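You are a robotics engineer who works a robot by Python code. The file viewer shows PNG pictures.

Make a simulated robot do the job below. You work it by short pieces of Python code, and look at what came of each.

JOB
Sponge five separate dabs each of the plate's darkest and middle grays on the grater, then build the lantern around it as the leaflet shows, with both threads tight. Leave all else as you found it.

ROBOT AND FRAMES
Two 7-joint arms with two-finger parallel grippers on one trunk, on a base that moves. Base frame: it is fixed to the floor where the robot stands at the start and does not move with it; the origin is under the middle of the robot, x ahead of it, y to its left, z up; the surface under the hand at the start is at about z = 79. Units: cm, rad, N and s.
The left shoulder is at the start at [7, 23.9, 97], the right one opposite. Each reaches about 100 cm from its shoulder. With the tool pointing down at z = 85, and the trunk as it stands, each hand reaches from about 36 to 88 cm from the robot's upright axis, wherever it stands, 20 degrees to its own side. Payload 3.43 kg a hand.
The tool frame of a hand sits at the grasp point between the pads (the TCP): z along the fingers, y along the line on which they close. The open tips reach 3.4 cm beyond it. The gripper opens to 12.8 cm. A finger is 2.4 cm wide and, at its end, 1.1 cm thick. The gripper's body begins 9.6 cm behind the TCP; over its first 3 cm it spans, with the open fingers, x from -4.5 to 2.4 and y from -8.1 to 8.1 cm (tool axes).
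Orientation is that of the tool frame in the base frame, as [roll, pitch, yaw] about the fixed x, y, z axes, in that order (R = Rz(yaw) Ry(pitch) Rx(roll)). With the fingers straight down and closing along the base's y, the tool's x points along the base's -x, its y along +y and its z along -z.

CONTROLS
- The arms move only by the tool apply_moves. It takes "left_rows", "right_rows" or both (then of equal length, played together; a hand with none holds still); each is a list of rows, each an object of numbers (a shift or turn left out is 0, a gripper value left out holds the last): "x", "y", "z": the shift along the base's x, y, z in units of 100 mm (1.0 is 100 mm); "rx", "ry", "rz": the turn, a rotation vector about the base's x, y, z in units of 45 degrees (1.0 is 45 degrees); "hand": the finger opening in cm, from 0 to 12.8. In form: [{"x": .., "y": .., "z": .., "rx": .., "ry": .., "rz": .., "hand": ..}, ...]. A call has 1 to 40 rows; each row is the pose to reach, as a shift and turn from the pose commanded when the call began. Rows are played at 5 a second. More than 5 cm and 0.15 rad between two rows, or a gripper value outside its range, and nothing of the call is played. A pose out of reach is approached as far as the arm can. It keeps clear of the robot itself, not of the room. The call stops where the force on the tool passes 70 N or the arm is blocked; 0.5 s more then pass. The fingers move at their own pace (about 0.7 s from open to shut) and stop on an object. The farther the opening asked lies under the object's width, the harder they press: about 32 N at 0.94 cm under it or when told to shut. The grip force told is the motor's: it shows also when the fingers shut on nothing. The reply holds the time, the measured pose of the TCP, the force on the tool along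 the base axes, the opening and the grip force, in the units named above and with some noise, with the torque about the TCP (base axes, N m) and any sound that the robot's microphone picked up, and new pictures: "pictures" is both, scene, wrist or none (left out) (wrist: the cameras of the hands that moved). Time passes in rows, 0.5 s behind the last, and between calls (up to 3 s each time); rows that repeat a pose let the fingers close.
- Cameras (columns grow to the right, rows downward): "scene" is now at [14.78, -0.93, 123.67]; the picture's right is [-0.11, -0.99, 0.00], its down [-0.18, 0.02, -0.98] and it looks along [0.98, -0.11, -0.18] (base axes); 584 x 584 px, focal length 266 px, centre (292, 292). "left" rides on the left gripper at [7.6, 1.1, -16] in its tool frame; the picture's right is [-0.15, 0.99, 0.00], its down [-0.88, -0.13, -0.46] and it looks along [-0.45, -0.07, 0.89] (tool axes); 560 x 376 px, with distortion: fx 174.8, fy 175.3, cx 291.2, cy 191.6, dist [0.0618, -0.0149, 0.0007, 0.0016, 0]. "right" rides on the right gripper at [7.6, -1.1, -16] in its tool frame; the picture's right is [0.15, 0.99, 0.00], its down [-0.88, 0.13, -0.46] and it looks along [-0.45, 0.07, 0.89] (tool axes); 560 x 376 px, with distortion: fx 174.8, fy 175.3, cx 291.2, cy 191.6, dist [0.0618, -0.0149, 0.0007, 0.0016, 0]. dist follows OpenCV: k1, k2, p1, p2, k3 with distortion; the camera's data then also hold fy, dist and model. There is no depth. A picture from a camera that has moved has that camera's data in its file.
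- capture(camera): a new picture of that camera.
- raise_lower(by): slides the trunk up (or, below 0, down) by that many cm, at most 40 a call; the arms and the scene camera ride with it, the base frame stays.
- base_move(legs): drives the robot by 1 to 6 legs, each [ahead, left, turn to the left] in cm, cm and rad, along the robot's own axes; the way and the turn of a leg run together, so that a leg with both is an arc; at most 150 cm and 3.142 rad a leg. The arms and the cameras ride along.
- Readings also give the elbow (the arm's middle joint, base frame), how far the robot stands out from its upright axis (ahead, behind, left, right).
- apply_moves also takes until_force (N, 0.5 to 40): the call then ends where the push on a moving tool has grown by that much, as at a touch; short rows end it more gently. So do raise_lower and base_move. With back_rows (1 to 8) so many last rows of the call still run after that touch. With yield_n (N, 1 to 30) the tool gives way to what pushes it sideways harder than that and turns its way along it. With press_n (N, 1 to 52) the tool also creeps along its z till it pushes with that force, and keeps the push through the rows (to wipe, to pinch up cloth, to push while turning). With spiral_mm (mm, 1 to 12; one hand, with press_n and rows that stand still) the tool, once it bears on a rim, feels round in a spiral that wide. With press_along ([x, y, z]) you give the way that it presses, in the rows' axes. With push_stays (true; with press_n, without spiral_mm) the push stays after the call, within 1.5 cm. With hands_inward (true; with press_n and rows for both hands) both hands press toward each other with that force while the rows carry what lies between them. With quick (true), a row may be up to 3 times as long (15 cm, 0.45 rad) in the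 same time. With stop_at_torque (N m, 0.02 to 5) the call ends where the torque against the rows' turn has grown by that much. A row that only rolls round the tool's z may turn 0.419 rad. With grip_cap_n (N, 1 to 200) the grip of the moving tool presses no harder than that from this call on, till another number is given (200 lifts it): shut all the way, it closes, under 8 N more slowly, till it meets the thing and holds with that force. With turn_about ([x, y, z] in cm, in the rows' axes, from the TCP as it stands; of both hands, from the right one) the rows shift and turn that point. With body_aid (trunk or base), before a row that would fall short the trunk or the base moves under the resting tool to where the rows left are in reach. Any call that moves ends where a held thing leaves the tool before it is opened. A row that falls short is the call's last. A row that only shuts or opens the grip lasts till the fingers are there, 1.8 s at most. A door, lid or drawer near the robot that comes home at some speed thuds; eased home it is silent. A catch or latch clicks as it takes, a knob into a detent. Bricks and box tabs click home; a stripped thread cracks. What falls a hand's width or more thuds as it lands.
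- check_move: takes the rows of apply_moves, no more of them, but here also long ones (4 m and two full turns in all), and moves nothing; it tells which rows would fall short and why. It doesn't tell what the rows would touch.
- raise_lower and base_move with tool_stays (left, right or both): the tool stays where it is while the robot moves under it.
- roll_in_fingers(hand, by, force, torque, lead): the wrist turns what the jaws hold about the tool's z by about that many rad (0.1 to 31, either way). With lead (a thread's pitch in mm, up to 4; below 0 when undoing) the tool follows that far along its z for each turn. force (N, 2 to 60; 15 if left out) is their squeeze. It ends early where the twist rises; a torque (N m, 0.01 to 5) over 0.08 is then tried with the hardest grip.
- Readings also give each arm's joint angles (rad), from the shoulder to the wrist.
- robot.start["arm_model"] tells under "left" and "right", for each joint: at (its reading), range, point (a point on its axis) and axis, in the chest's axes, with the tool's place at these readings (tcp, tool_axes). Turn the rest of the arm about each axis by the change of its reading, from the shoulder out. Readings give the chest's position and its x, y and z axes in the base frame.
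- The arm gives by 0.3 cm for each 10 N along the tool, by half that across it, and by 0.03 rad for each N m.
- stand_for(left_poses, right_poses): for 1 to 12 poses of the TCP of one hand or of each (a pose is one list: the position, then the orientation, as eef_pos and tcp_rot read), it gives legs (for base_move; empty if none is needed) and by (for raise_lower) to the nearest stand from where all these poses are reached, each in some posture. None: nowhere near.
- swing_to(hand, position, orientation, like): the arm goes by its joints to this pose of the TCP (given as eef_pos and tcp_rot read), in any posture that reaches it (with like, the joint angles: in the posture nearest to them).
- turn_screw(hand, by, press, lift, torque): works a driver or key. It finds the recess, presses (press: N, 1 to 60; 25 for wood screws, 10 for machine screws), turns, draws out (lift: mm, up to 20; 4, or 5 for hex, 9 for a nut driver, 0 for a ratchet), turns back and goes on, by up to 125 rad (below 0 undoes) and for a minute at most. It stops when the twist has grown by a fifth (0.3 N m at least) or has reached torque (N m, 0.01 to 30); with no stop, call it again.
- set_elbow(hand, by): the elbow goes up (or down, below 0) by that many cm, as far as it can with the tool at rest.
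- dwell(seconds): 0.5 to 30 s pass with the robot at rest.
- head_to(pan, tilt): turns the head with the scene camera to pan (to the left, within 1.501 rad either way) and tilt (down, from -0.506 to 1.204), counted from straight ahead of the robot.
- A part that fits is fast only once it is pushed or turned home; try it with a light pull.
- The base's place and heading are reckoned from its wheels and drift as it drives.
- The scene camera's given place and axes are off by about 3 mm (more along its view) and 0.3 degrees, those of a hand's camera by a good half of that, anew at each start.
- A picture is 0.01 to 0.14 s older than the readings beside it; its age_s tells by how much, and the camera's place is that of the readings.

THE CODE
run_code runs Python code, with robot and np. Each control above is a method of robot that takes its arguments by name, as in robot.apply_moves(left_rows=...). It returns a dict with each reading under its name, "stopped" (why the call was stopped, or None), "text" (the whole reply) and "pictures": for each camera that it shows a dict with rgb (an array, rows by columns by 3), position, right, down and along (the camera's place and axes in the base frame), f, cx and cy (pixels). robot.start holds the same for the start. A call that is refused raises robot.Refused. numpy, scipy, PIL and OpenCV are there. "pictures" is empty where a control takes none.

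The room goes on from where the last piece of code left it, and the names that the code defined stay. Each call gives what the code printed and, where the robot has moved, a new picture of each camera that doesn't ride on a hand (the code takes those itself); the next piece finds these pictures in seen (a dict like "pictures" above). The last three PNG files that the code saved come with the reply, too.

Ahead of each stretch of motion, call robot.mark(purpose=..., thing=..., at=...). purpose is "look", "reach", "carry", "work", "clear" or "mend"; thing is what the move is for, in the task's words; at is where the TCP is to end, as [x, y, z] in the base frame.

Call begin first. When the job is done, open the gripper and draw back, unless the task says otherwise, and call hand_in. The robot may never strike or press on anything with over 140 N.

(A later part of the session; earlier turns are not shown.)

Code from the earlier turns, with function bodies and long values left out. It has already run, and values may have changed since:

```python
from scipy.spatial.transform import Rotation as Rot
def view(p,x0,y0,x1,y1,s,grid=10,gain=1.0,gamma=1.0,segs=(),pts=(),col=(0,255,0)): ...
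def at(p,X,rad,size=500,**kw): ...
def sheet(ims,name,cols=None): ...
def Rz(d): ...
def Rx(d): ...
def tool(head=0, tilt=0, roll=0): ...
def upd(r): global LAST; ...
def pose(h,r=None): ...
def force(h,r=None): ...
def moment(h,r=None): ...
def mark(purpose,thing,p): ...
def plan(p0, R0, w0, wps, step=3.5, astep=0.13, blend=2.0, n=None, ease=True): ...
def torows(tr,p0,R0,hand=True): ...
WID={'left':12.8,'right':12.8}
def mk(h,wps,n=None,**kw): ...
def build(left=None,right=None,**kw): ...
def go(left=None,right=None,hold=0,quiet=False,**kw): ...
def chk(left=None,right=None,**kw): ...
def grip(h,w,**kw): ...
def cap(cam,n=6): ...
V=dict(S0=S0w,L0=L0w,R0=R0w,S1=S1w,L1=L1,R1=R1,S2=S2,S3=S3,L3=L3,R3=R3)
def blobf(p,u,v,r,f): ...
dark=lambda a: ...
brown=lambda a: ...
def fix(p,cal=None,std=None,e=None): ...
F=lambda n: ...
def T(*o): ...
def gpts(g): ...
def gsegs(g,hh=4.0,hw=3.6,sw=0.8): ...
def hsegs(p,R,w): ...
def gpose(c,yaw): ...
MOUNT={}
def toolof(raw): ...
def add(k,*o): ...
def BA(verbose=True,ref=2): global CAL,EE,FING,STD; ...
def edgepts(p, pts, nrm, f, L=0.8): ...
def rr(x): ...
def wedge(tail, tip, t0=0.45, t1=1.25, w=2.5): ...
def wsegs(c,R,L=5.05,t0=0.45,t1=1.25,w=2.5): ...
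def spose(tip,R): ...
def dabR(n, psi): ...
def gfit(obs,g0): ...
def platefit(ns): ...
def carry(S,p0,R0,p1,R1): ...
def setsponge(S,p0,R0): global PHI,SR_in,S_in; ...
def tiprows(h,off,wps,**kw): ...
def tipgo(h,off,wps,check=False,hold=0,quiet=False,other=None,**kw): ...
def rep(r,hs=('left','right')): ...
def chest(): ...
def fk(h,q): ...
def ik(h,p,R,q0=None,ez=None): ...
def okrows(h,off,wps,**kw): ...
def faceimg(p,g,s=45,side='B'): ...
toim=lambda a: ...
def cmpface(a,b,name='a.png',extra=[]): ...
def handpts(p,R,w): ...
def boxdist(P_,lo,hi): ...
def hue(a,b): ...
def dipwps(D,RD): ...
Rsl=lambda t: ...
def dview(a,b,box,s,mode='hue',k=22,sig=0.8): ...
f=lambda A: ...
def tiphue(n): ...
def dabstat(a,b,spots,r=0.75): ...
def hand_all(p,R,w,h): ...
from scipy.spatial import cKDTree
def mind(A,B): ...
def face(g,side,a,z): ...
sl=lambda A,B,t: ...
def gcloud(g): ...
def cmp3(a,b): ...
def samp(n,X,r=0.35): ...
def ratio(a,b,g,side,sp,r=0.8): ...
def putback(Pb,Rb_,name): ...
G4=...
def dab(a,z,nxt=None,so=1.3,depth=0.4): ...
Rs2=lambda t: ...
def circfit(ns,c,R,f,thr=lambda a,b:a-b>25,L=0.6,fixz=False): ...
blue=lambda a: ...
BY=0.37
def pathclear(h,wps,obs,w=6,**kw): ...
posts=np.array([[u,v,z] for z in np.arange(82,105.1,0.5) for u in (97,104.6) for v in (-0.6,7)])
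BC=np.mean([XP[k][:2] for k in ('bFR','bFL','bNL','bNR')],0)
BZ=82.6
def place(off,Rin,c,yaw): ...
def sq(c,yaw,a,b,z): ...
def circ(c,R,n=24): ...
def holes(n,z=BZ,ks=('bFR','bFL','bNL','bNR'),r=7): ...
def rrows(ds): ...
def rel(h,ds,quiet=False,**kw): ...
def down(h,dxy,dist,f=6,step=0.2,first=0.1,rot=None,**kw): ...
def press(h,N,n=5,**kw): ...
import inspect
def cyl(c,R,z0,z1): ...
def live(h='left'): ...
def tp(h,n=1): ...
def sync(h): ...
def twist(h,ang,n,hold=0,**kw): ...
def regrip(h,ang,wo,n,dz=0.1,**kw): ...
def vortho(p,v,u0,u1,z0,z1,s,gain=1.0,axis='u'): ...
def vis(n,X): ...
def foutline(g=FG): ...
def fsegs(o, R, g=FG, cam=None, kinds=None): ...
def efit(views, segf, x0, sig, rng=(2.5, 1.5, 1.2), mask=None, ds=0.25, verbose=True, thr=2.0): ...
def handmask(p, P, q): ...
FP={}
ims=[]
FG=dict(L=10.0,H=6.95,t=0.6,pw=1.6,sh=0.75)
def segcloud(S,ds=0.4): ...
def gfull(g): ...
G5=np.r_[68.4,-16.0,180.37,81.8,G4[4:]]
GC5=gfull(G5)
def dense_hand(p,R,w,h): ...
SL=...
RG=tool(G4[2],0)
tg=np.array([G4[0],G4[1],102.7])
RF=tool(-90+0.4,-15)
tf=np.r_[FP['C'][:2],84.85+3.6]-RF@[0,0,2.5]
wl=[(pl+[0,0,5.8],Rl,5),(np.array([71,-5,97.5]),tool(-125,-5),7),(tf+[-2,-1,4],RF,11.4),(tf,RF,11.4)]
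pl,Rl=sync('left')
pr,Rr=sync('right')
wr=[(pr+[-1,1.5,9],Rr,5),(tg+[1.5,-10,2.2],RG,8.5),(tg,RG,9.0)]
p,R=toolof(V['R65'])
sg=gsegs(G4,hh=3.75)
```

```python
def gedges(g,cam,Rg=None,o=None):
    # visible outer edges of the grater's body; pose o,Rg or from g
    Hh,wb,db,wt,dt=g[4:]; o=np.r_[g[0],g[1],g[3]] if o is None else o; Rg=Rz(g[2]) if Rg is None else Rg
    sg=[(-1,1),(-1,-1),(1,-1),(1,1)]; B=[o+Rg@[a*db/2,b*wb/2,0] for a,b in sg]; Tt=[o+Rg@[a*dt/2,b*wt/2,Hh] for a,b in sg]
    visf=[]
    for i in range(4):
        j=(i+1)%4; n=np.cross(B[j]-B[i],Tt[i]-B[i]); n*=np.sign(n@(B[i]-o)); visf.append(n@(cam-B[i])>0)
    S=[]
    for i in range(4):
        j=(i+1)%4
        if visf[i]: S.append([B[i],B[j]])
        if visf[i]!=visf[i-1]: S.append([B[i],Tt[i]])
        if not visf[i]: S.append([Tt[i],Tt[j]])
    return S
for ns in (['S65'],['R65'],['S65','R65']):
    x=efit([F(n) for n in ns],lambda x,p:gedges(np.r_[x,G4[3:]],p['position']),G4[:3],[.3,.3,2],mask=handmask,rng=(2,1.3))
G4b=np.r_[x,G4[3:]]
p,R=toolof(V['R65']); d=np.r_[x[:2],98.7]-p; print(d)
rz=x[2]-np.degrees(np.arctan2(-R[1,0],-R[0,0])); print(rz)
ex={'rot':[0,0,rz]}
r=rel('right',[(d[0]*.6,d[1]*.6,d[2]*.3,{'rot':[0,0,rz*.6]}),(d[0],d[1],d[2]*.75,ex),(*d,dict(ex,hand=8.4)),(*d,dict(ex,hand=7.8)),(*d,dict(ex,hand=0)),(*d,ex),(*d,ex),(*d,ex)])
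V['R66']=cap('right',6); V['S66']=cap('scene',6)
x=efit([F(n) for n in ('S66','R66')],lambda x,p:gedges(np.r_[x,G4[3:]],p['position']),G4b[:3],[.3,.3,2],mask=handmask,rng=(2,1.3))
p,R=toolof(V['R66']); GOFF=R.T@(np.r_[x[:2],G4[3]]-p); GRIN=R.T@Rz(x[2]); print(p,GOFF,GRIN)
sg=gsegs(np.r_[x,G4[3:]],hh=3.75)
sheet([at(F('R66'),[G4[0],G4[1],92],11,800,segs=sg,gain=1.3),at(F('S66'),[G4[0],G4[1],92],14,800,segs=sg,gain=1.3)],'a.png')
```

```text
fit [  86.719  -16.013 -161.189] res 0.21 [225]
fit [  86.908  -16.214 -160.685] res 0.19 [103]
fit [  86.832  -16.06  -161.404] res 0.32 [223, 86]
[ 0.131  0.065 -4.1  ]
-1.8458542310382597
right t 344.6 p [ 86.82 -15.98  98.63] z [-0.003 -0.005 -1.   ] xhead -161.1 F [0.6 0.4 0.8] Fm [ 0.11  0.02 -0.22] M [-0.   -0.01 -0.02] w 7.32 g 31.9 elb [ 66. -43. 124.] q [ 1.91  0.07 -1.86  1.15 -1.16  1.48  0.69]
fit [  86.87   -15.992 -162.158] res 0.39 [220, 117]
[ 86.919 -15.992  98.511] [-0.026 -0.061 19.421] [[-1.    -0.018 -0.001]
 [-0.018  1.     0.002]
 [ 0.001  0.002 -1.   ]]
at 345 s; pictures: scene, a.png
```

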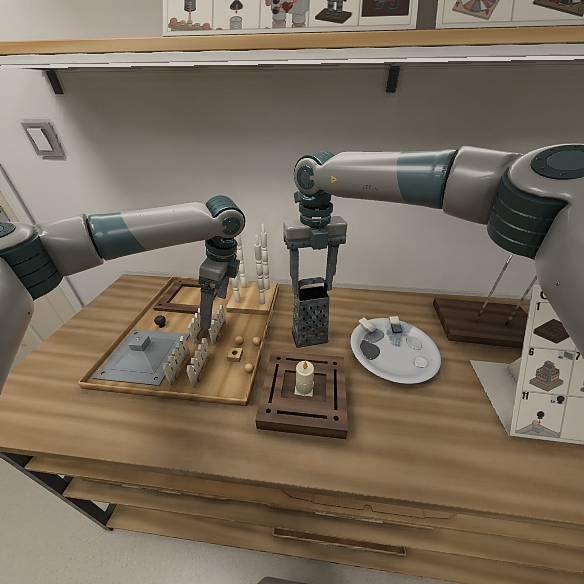

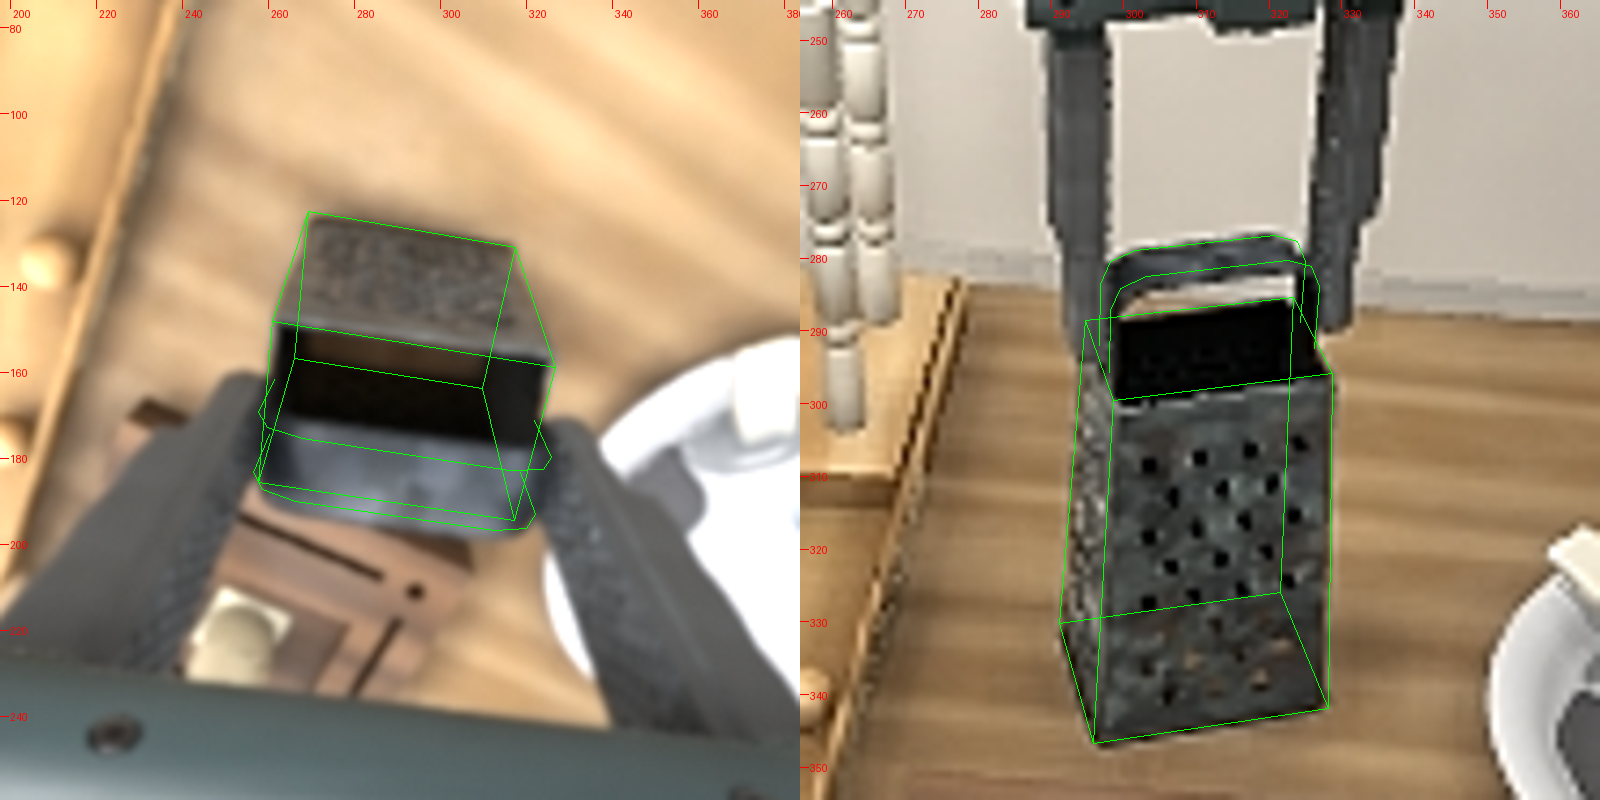

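```python
pr,Rr=sync('right'); f0=pr+Rr@GOFF
GRIN=np.array([[-1,-0.01,0],[-0.01,1,0],[0,0,-1.]]); GRIN=Rot.from_matrix(GRIN).as_matrix()
_,Rt=place(GOFF,GRIN,[68.4,-16,83.4],180+BY)
wps=[(f0+[-0.3,0,5.6],sl(Rr,Rt,.1)),([80,-16,88.5],sl(Rr,Rt,.5)),([74.5,-16,92.8],sl(Rr,Rt,.9)),([68.4,-16,93.2],Rt),([68.4,-16,83.4],Rt)]
tr=plan(f0,Rr,0,wps,blend=1.2)
for q,R_,w in tr: print(q.round(1),end=' ')
print(okrows('right',GOFF,wps,blend=1.2))
mark('carry','grater',np.array([68.4,-16,81.8])-Rt@GOFF)
r=tipgo('right',GOFF,wps,blend=1.2,hold=2)
V['R67']=cap('right',6); V['S67']=cap('scene',6); V['L67']=cap('left',2)
p,R=toolof(V['R67']); o=p+R@GOFF; print(p,R[:,2],o,holes('R67'),holes('S67'))
x=efit([F(n) for n in ('S67','R67')],lambda x,p:gedges(np.r_[x[:3],o[2],G4[4:]],p['position']),[o[0],o[1],180.4],[.3,.3,2],mask=handmask,rng=(1.5,1.2))
sg=gsegs(np.r_[x[:3],o[2],G4[4:]],hh=3.75)[:6]+[sq(BC,BY,7.0,9.5,BZ)]
sheet([at(F(n),[68.4,-16,84],9,800,segs=s,gain=1.4) for s in (sg,[]) for n in ('R67','S67')],'a.png',2)
```

```text
[ 86.8 -16.   80.5] [ 86.6 -16.   83.2] [ 85.  -16.   85.5] [ 82.3 -16.   87.2] [ 79.6 -16.   88.9] [ 77.1 -16.   90.8] [ 74.5 -16.   92.5] [ 71.4 -16.   93. ] [ 68.8 -16.   92.6] [ 68.4 -16.   89.8] [ 68.4 -16.   86.6] [ 68.4 -16.   84.4] [ 68.4 -16.   83.4] True
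right t 347.7 p [ 68.27 -16.05 102.92] z [ 0.    -0.005 -1.   ] xhead -179.1 F [ 0.9  0.  -0.1] Fm [-0.07  0.01 -1.22] M [-0.   -0.02  0.  ] w 7.32 g 32.3 elb [ 61. -49. 133.] q [ 2.15  0.2  -1.84  1.81 -1.04  1.33  1.45]
[ 68.307 -16.188 102.918] [ 0.002 -0.004 -1.   ] [ 68.322 -16.196  83.497] {'bFR': array([ 0.  , -0.14]), 'bFL': array([ 0.02, -0.14])} {'bNL': array([-0.02,  0.08]), 'bNR': array([-0.04,  0.1 ])}
fit [ 68.202 -16.145 180.295] res 0.26 [203, 95]
at 348 s; pictures: scene, a.png
```

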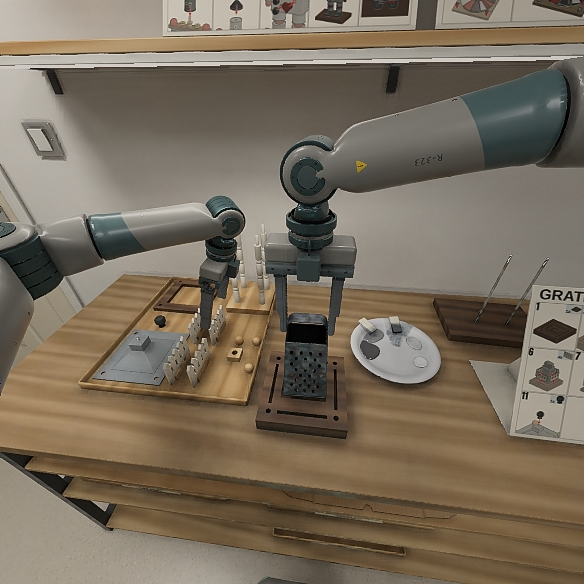

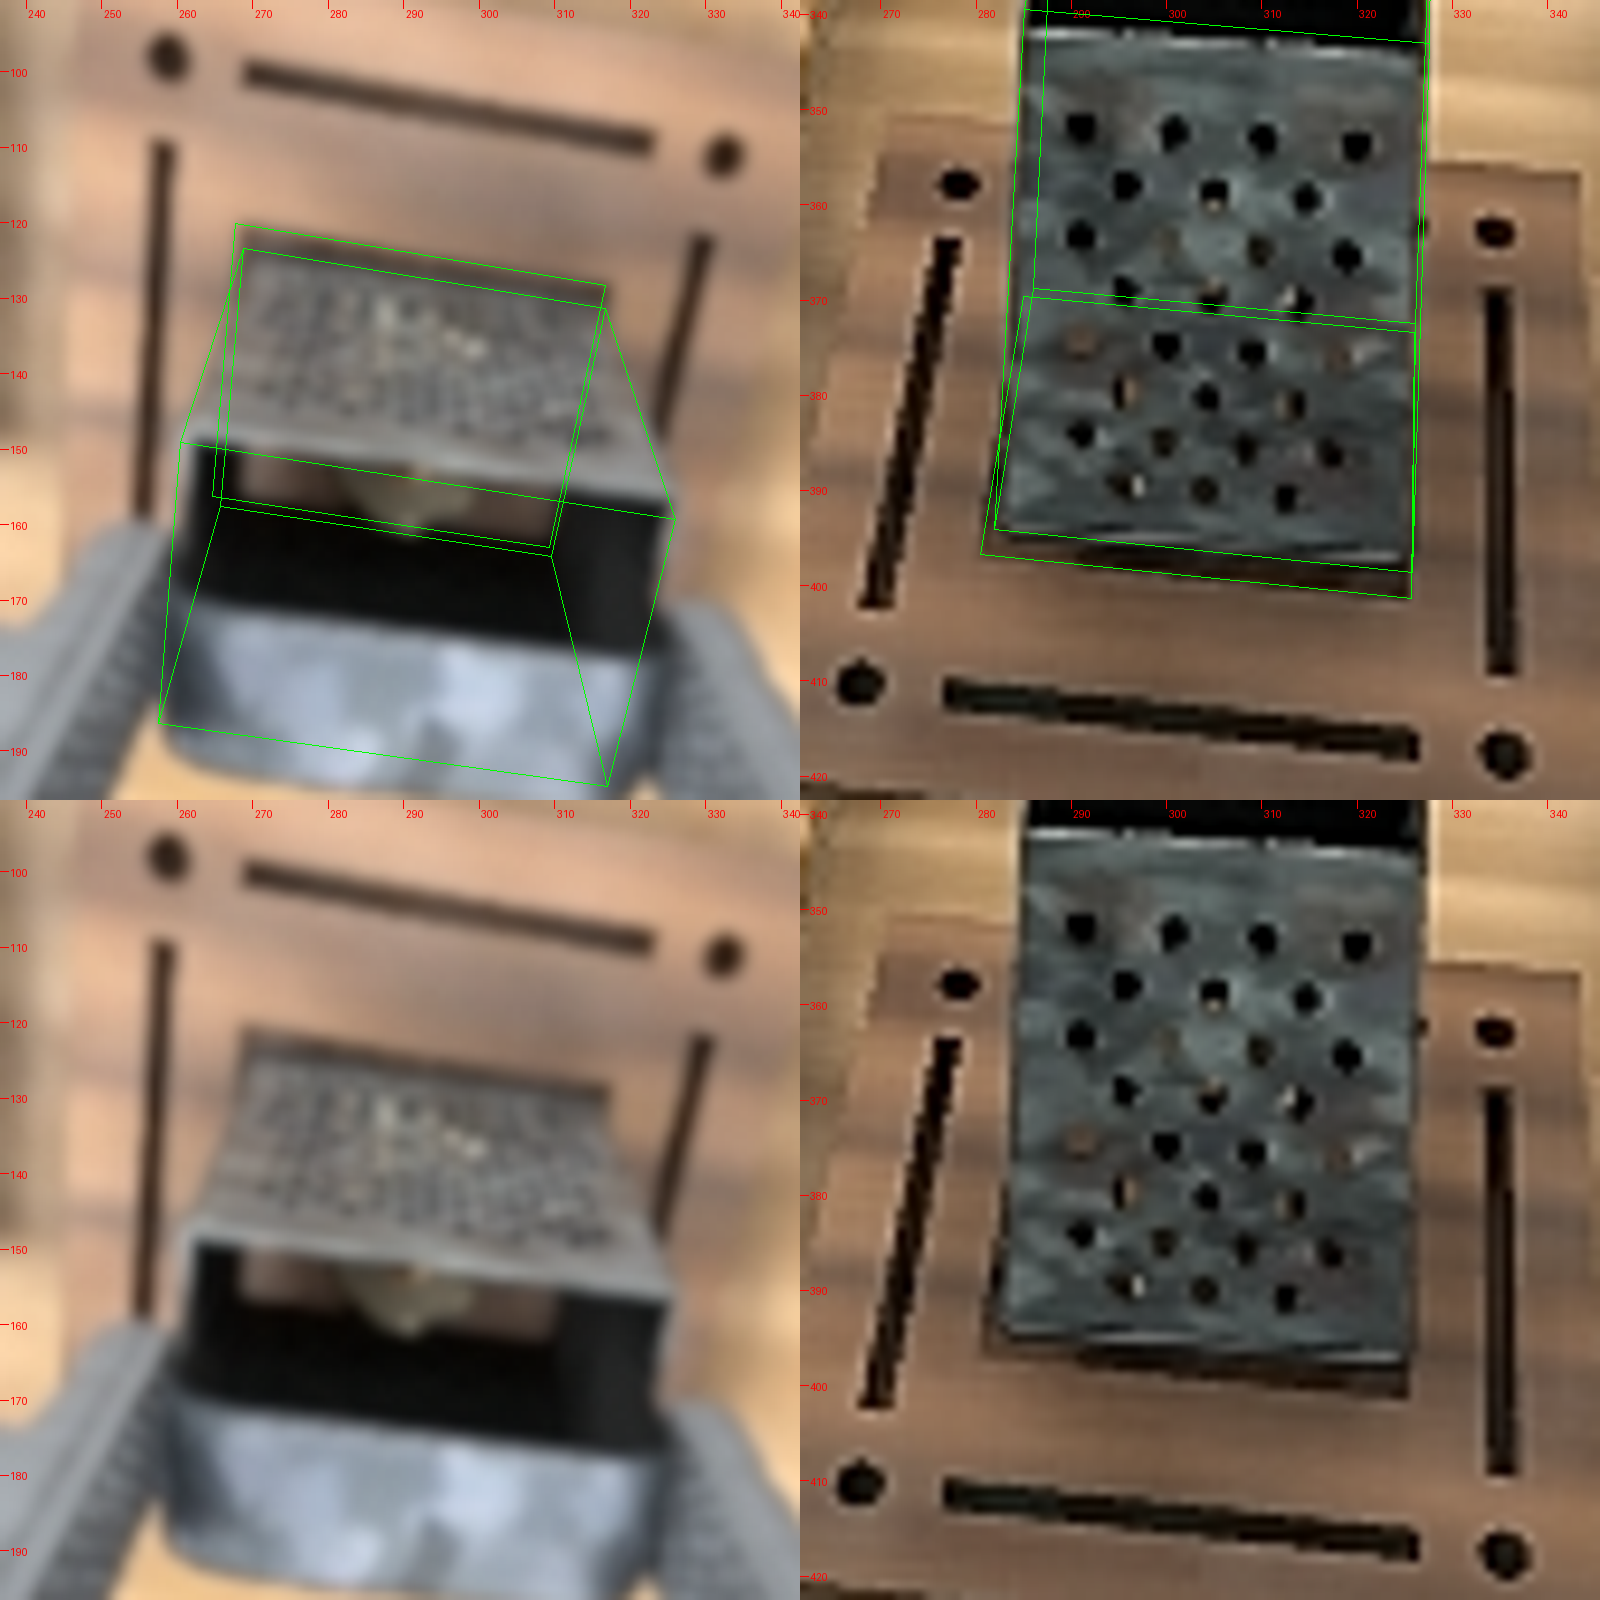

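```python
r=down('right',(0.13,0.11),2.2,f=5,step=0.22,first=0.12)
p,R=tp('right'); print(p,p+R@GOFF)
V['R68']=cap('right',4); V['S68']=cap('scene',4)
sheet([at(F(n),[68.4,-16,84],9,700,gain=1.4) for n in ('R68','S68')],'a.png',2)
```

```text
right t 350.4 p [ 68.4  -15.92 101.32] z [ 0.    -0.004 -1.   ] xhead -179.0 F [-0.9 -0.4  0. ]  M [0.09 0.01 0.01] w 7.32 g 31.6 elb [ 62. -48. 133.] q [ 2.13  0.19 -1.86  1.82 -1.07  1.31  1.46]
  >> ["stopped in row 11 (right hand): the force on the tool changed by as much as was asked; the commanded pose now lies on the row's line, as far along as the tool got"]
[ 68.582 -15.943 101.249] [ 68.566 -15.93   81.828]
at 350 s; pictures: scene, a.png
```

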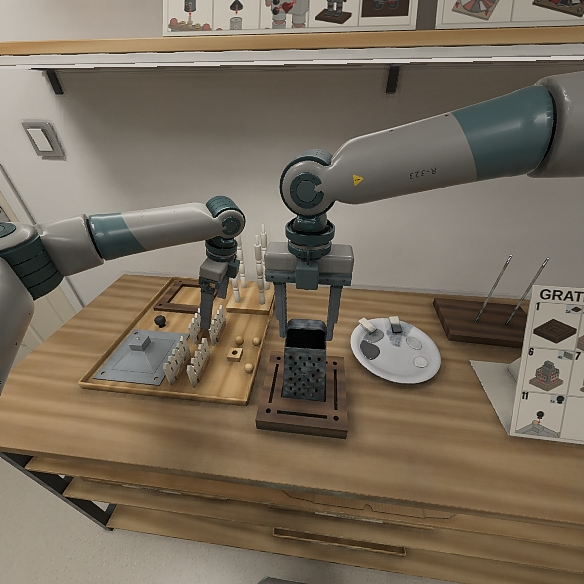

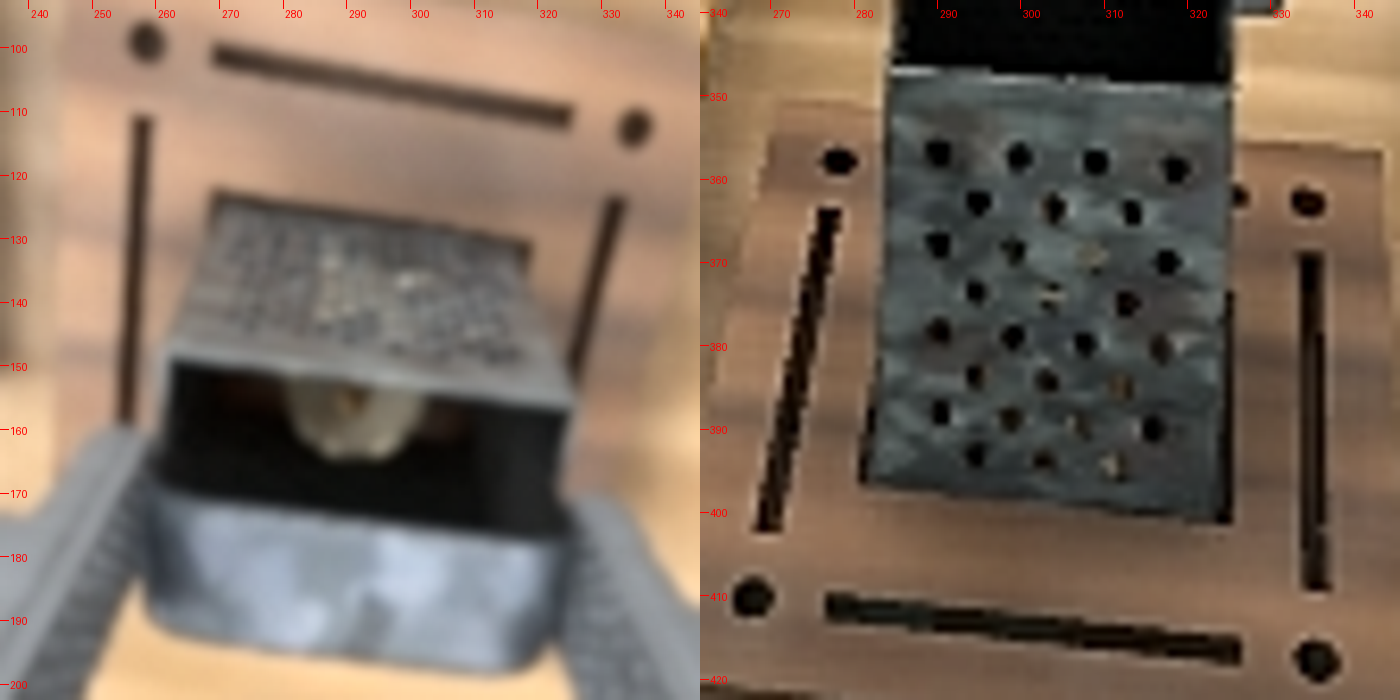

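```python
V['L68']=cap('left',6)
def ffit(ns,x0,z=79.55,kinds='r',rng=(1.5,1.2)):
    return efit([F(n) for n in ns],lambda x,p:fsegs(np.r_[x[0],x[1],z],Rz(x[2]),FG,p['position'],kinds),x0,[0.5,0.5,2],mask=handmask,rng=rng)
for k in 'ABCD': print(k,FP[k],end=' '); x=ffit(['L68'],FP[k])
x=ffit(['L68'],FP['C']); p,R=toolof(V['L68']); print(p,R)
P=F('L68')
print(holes('L68',ks=('rNR','rFR','fNR')))
sheet([at(P,np.r_[FP['C'][:2],85],7.5,900,segs=s) for s in (fsegs(np.r_[x[:2],79.55],Rz(x[2]),FG,P['position']),[])],'a.png')
```

```text
A [71.776  9.509  0.477] fit [71.811  9.635  0.731] res 0.18 [42]
B [71.711 14.979  0.353] fit [71.736 15.081  0.663] res 0.17 [64]
C [84.8    9.631  0.516] fit [84.723  9.711  0.508] res 0.12 [80]
D [84.782 15.119  0.713] fit [84.661 15.183  0.502] res 0.12 [80]
fit [84.723  9.711  0.508] res 0.12 [80]
[84.676  9.028 90.968] [[-0.007  1.    -0.001]
 [ 0.965  0.007  0.261]
 [ 0.261  0.    -0.965]]
{'rNR': array([-0.14,  0.02]), 'rFR': array([-0.1,  0.1]), 'fNR': array([0.01, 0.15])}
at 350 s; pictures: a.png
```

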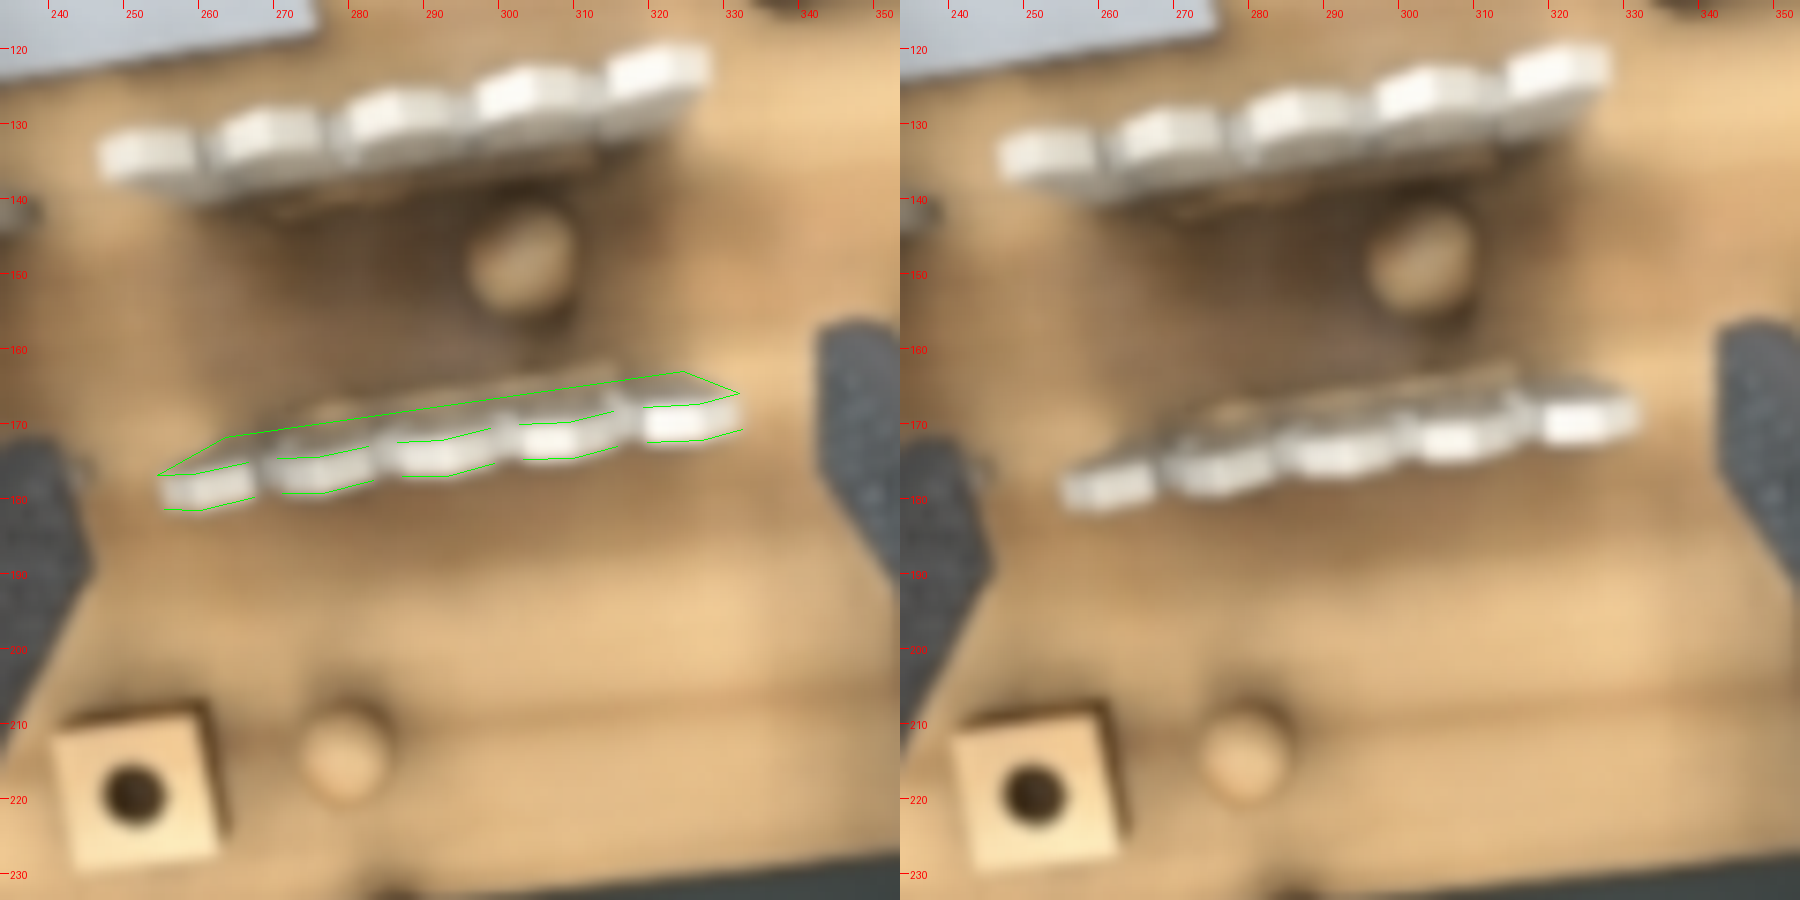

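```python
def both(L,Rr,**kw):
    n=max(len(L),len(Rr)); L=L+[L[-1]]*(n-len(L)); Rr=Rr+[Rr[-1]]*(n-len(Rr))
    r=upd(robot.apply_moves(left_rows=L,right_rows=Rr,**kw))
    for h,rows in (('left',L),('right',Rr)):
        for x in rows:
            if 'hand' in x: WID[h]=x['hand']
    rep(r); return r
def pickrows(d,w1,rz=0,n=4):
    e=lambda f,**k:dict(rot=[0,0,rz*f],**k)
    return [(d[0]*.6,d[1]*.6,d[2]*.3,e(.6)),(d[0],d[1],d[2]*.75,e(1)),(*d,e(1)),(*d,e(1,hand=w1)),(*d,e(1,hand=0))]+[(*d,e(1))]*(n-1)
gp=p+R@[0,0,2.5]; d=np.r_[x[:2],84.85]-gp; print(d)
pr,Rr=sync('right')
PARK=np.array([63,-46,110.])
tr=plan(pr,Rr,9,[(pr+[0,-0.2,5.2],Rr,9),(pr+[-1.5,-9,8],Rr,7),(PARK,tool(180,0),4)],blend=1.2)
print(min(mind(GC5,dense_hand(a,b_,c,'right')) for a,b_,c in tr[2:]))
rows=[{'hand':9.0}]*2+torows(tr,pr,Rr)
print(robot.check_move(right_rows=rows)['text'])
mark('reach','fence',p+d)
r=both(rrows(pickrows(d,10.6)),rows)
V['L69']=cap('left',6); V['R69']=cap('right',4); V['S69']=cap('scene',4)
x=ffit(['L69'],x); p,R=toolof(V['L69'])
FOFF=R.T@(np.r_[x[:2],79.55]-p); FRIN=R.T@Rz(x[2]); print(p,FOFF,FRIN)
view(F('R69'),0,0,560,376,2,grid=20).save('a.png')
P=F('L69'); at(P,np.r_[FP['C'][:2],85],7.5,900,segs=fsegs(np.r_[x[:2],79.55],Rz(x[2]),FG,P['position'])).save('b.png')
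```

```text
[ 0.05   0.03  -3.705]
2.8
every row is in reach
left t 354.8 p [84.69  8.85 87.42] z [-0.003  0.262 -0.965] xhead -89.6 F [0.  0.6 1.4]  M [ 0.05  0.03 -0.03] w 9.88 g 31.9 elb [ 61.  28. 113.] q [ 1.62  0.64 -1.67  1.56  1.45 -1.72 -0.65]
right t 354.8 p [ 63.05 -45.92 110.18] z [ 0.003  0.007 -1.   ] xhead 179.7 F [ 0.5 -0.3 -1.4]  M [-0.01  0.    0.03] w 3.95 g 0.1 elb [ 47. -76. 130.] q [ 2.32  0.92 -1.83  2.12 -1.01  1.64  1.17]
fit [84.809  9.549  0.347] res 0.15 [77]
[84.796  8.876 87.432] [-1.409  0.034  7.784] [[-0.     0.965  0.261]
 [ 1.     0.001 -0.002]
 [-0.002  0.261 -0.965]]
at 355 s; pictures: scene, a.png, b.png
```

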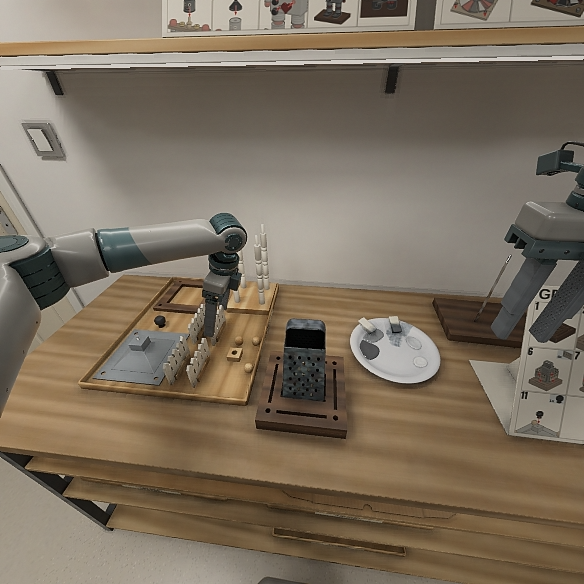

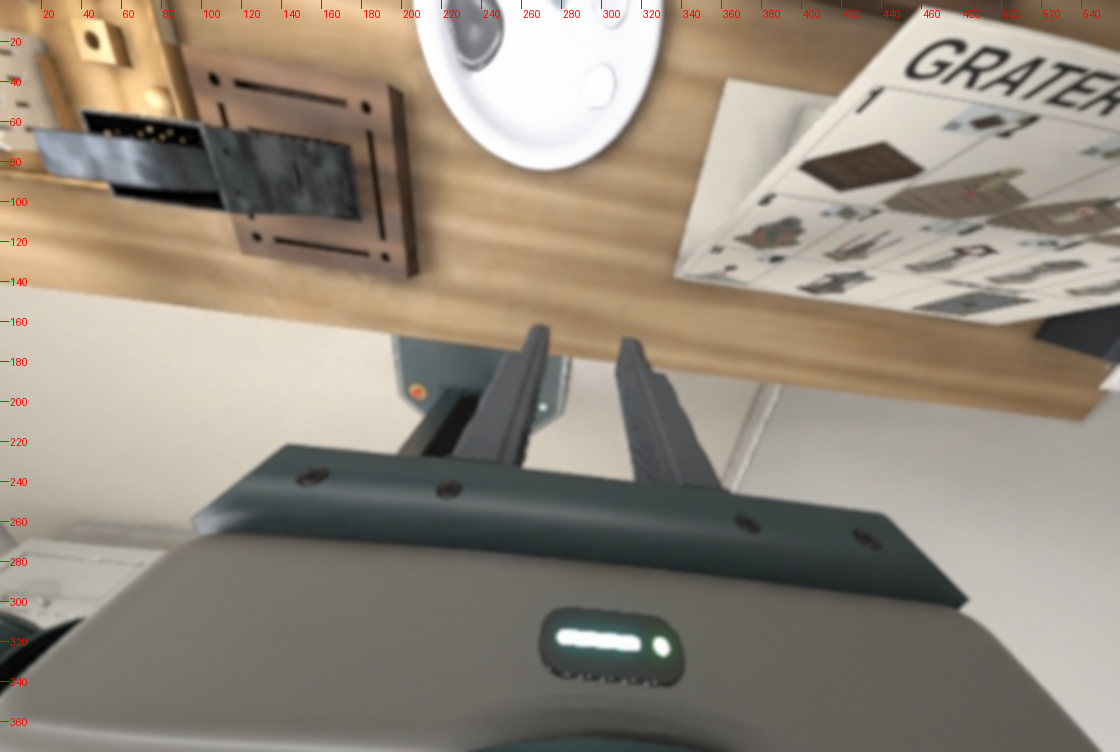

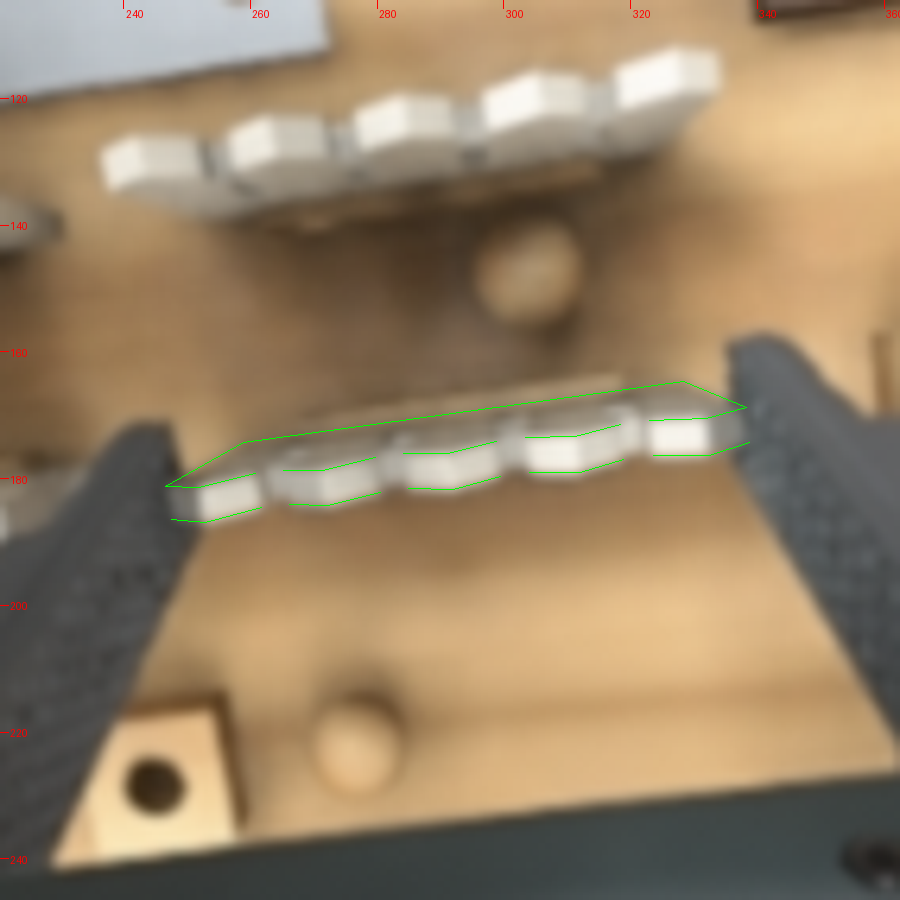

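```python
def fcloud(o,R): return segcloud([s for s in fsegs(o,R)])
def carrycheck(h,off,wps,obs,held=None,w=10,**kw):
    p0,R0=pose(h); tr=plan(p0+R0@off,R0,w,wps,**dict(kw,step=1.0)); out={}
    for k,o in obs.items():
        t=cKDTree(o); dh=min(t.query(dense_hand(q-R@off,R,ww,h))[0].min() for q,R,ww in tr)
        dp=min(t.query(q+held@R.T)[0].min() for q,R,ww in tr) if held is not None else None
        out[k]=(round(dh,1),None if dp is None else round(dp,1))
    return out
def slotsegs(k,L=10.15,W=0.7):
    c,hd,tl=SL[k]; return [sq(c,BY+(0 if k in('left','right') else 90),L,W,BZ)]
def slotfit(ns,k,**kw):
    c=SL[k][0]; y0=BY+(0 if k in('left','right') else 90)
    def sf(x,p):
        s=sq(x[:2],x[2],x[3],x[4],BZ); return [[a,b] for a,b in zip(s[:-1],s[1:])]
    return efit([F(n) for n in ns],sf,[c[0],c[1],y0,10.15,0.7],[.3,.3,1,.2,.1],rng=(1.3,1.0),ds=0.15,mask=handmask,**kw)
for k in SL:
    print(k,SL[k][0][:2].round(2))
    for ns in (['L53'],['L57'],['L59'],['L63'],['S50']): print('  ',ns,holes(ns[0]).values() and np.mean(list(holes(ns[0]).values()),0).round(2),end=' '); slotfit(ns,k)
```

```text
near [ 61.6  -16.04]
   ['L53'] [ 0.01 -0.02] fit [ 61.622 -16.064  90.441  10.018   0.599] res 0.09 [138]
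   ['L57'] [-0.02 -0.04] fit [ 61.596 -16.113  90.394  10.079   0.614] res 0.09 [142]
   ['L59'] [-0.03 -0.05] fit [ 61.512 -16.118  90.244  10.134   0.583] res 0.08 [92]
   ['L63'] [0.01 0.04] fit [ 61.612 -16.015  90.341  10.044   0.552] res 0.09 [62]
   ['S50'] [-0.02  0.  ] fit [ 61.583 -16.019  90.446  10.022   0.675] res 0.18 [140]
far [ 75.2  -15.96]
   ['L53'] [ 0.01 -0.02] fit [ 75.254 -16.009  90.294  10.138   0.547] res 0.08 [38]
   ['L57'] [-0.02 -0.04] fit [ 75.202 -16.008  90.135  10.074   0.54 ] res 0.01 [51]
   ['L59'] [-0.03 -0.05] fit [ 75.117 -16.074  90.149  10.125   0.577] res 0.07 [119]
   ['L63'] [0.01 0.04] fit [ 75.209 -15.885  90.445  10.045   0.608] res 0.08 [140]
   ['S50'] [-0.02  0.  ] fit [ 75.182 -15.993  90.346  10.098   0.642] res 0.19 [142]
left [68.35 -9.2 ]
   ['L53'] [ 0.01 -0.02] fit [68.376 -9.229  0.41  10.068  0.589] res 0.09 [140]
   ['L57'] [-0.02 -0.04] fit [68.357 -9.237  0.426 10.053  0.533] res 0.10 [65]
   ['L59'] [-0.03 -0.05] fit [68.286 -9.264  0.349 10.039  0.611] res 0.09 [140]
   ['L63'] [0.01 0.04] fit [68.383 -9.167  0.496 10.038  0.592] res 0.09 [138]
   ['S50'] [-0.02  0.  ] fit [68.328 -9.216  0.382 10.115  0.659] res 0.12 [142]
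right [ 68.44 -22.8 ]
   ['L53'] [ 0.01 -0.02] fit [ 68.499 -22.825   0.275  10.137   0.573] res 0.10 [97]
   ['L57'] [-0.02 -0.04] fit [ 68.43  -22.856   0.349  10.059   0.607] res 0.09 [140]
   ['L59'] [-0.03 -0.05] fit [ 68.44  -22.912   0.118  10.15    0.575] res 0.07 [72]
   ['L63'] [0.01 0.04] fit [ 68.458 -22.764   0.47   10.085   0.563] res 0.03 [57]
   ['S50'] [-0.02  0.  ] fit [ 68.425 -22.782   0.027  10.175   0.665] res 0.10 [142]
at 355 s; pictures: none, as the robot has not moved
```

```python
def fence_target(k,z):
    c=SL[k][0]; yaw=BY+(0 if k in('left','right') else 90)
    return np.r_[c[:2],z],Rz(yaw)@FRIN.T
pl,Rl=sync('left'); f0=pl+Rl@FOFF
c,Rt=fence_target('right',83.05)
wps=[(f0+[0,0,4.3],Rl),([83.5,-3,84.8],Rt),([81.5,-22,85],Rt),([76,-24.2,84.8],Rt),(c+[0.3,-0.3,1.3],Rt),(c,Rt)]
held=(fcloud(f0,Rl@FRIN)-f0)@Rl
print(carrycheck('left',FOFF,wps,{'g':GC5,'posts':posts},held,blend=1.2))
assert okrows('left',FOFF,wps,blend=1.2)
mark('carry','fence',c-Rt@FOFF-[0,0,2])
r=tipgo('left',FOFF,wps,blend=1.2,hold=2)
V['L70']=cap('left',6); V['R70']=cap('right',6); V['S70']=cap('scene',6)
def fshow(n,k):
    p,R=toolof(V['L'+n]); o=p+R@FOFF; Rf=R@FRIN
    print('fence',o.round(2),'yaw %.2f'%np.degrees(np.arctan2(Rf[1,0],Rf[0,0])),'up',Rf[:,2].round(3),holes('L'+n))
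    ims=[]
    for s in (1,0):
        for cam in 'LSR':
            P=F(cam+n); ims.append(at(P,SL[k][0]+[0,0,83.5],7.5,600,segs=(fsegs(o,Rf,FG,P['position'])+slotsegs(k)) if s else [],gain=1.0 if cam!='S' else 1.3))
    sheet(ims,'a.png',3); return o,Rf
o,Rf=fshow('70','right')
```

```text
{'g': (np.float64(1.8), np.float64(2.0)), 'posts': (np.float64(4.1), np.float64(7.5))}
left t 359.2 p [ 68.38 -23.63  90.85] z [-0.003  0.262 -0.965] xhead -89.6 F [-0.7 -0.3 -0.4] Fm [-0.29  0.02 -0.34] M [0.01 0.02 0.01] w 9.88 g 31.9 elb [ 67.   4. 118.] q [ 1.75  0.06 -1.7   1.74  1.75 -1.68  0.09]
fence [ 68.29 -22.96  83.02] yaw 0.30 up [-0.001 -0.001  1.   ] {'bFL': array([-0.07, -0.05]), 'bNL': array([-0.3, -0. ])}
at 359 s; pictures: scene, a.png
```

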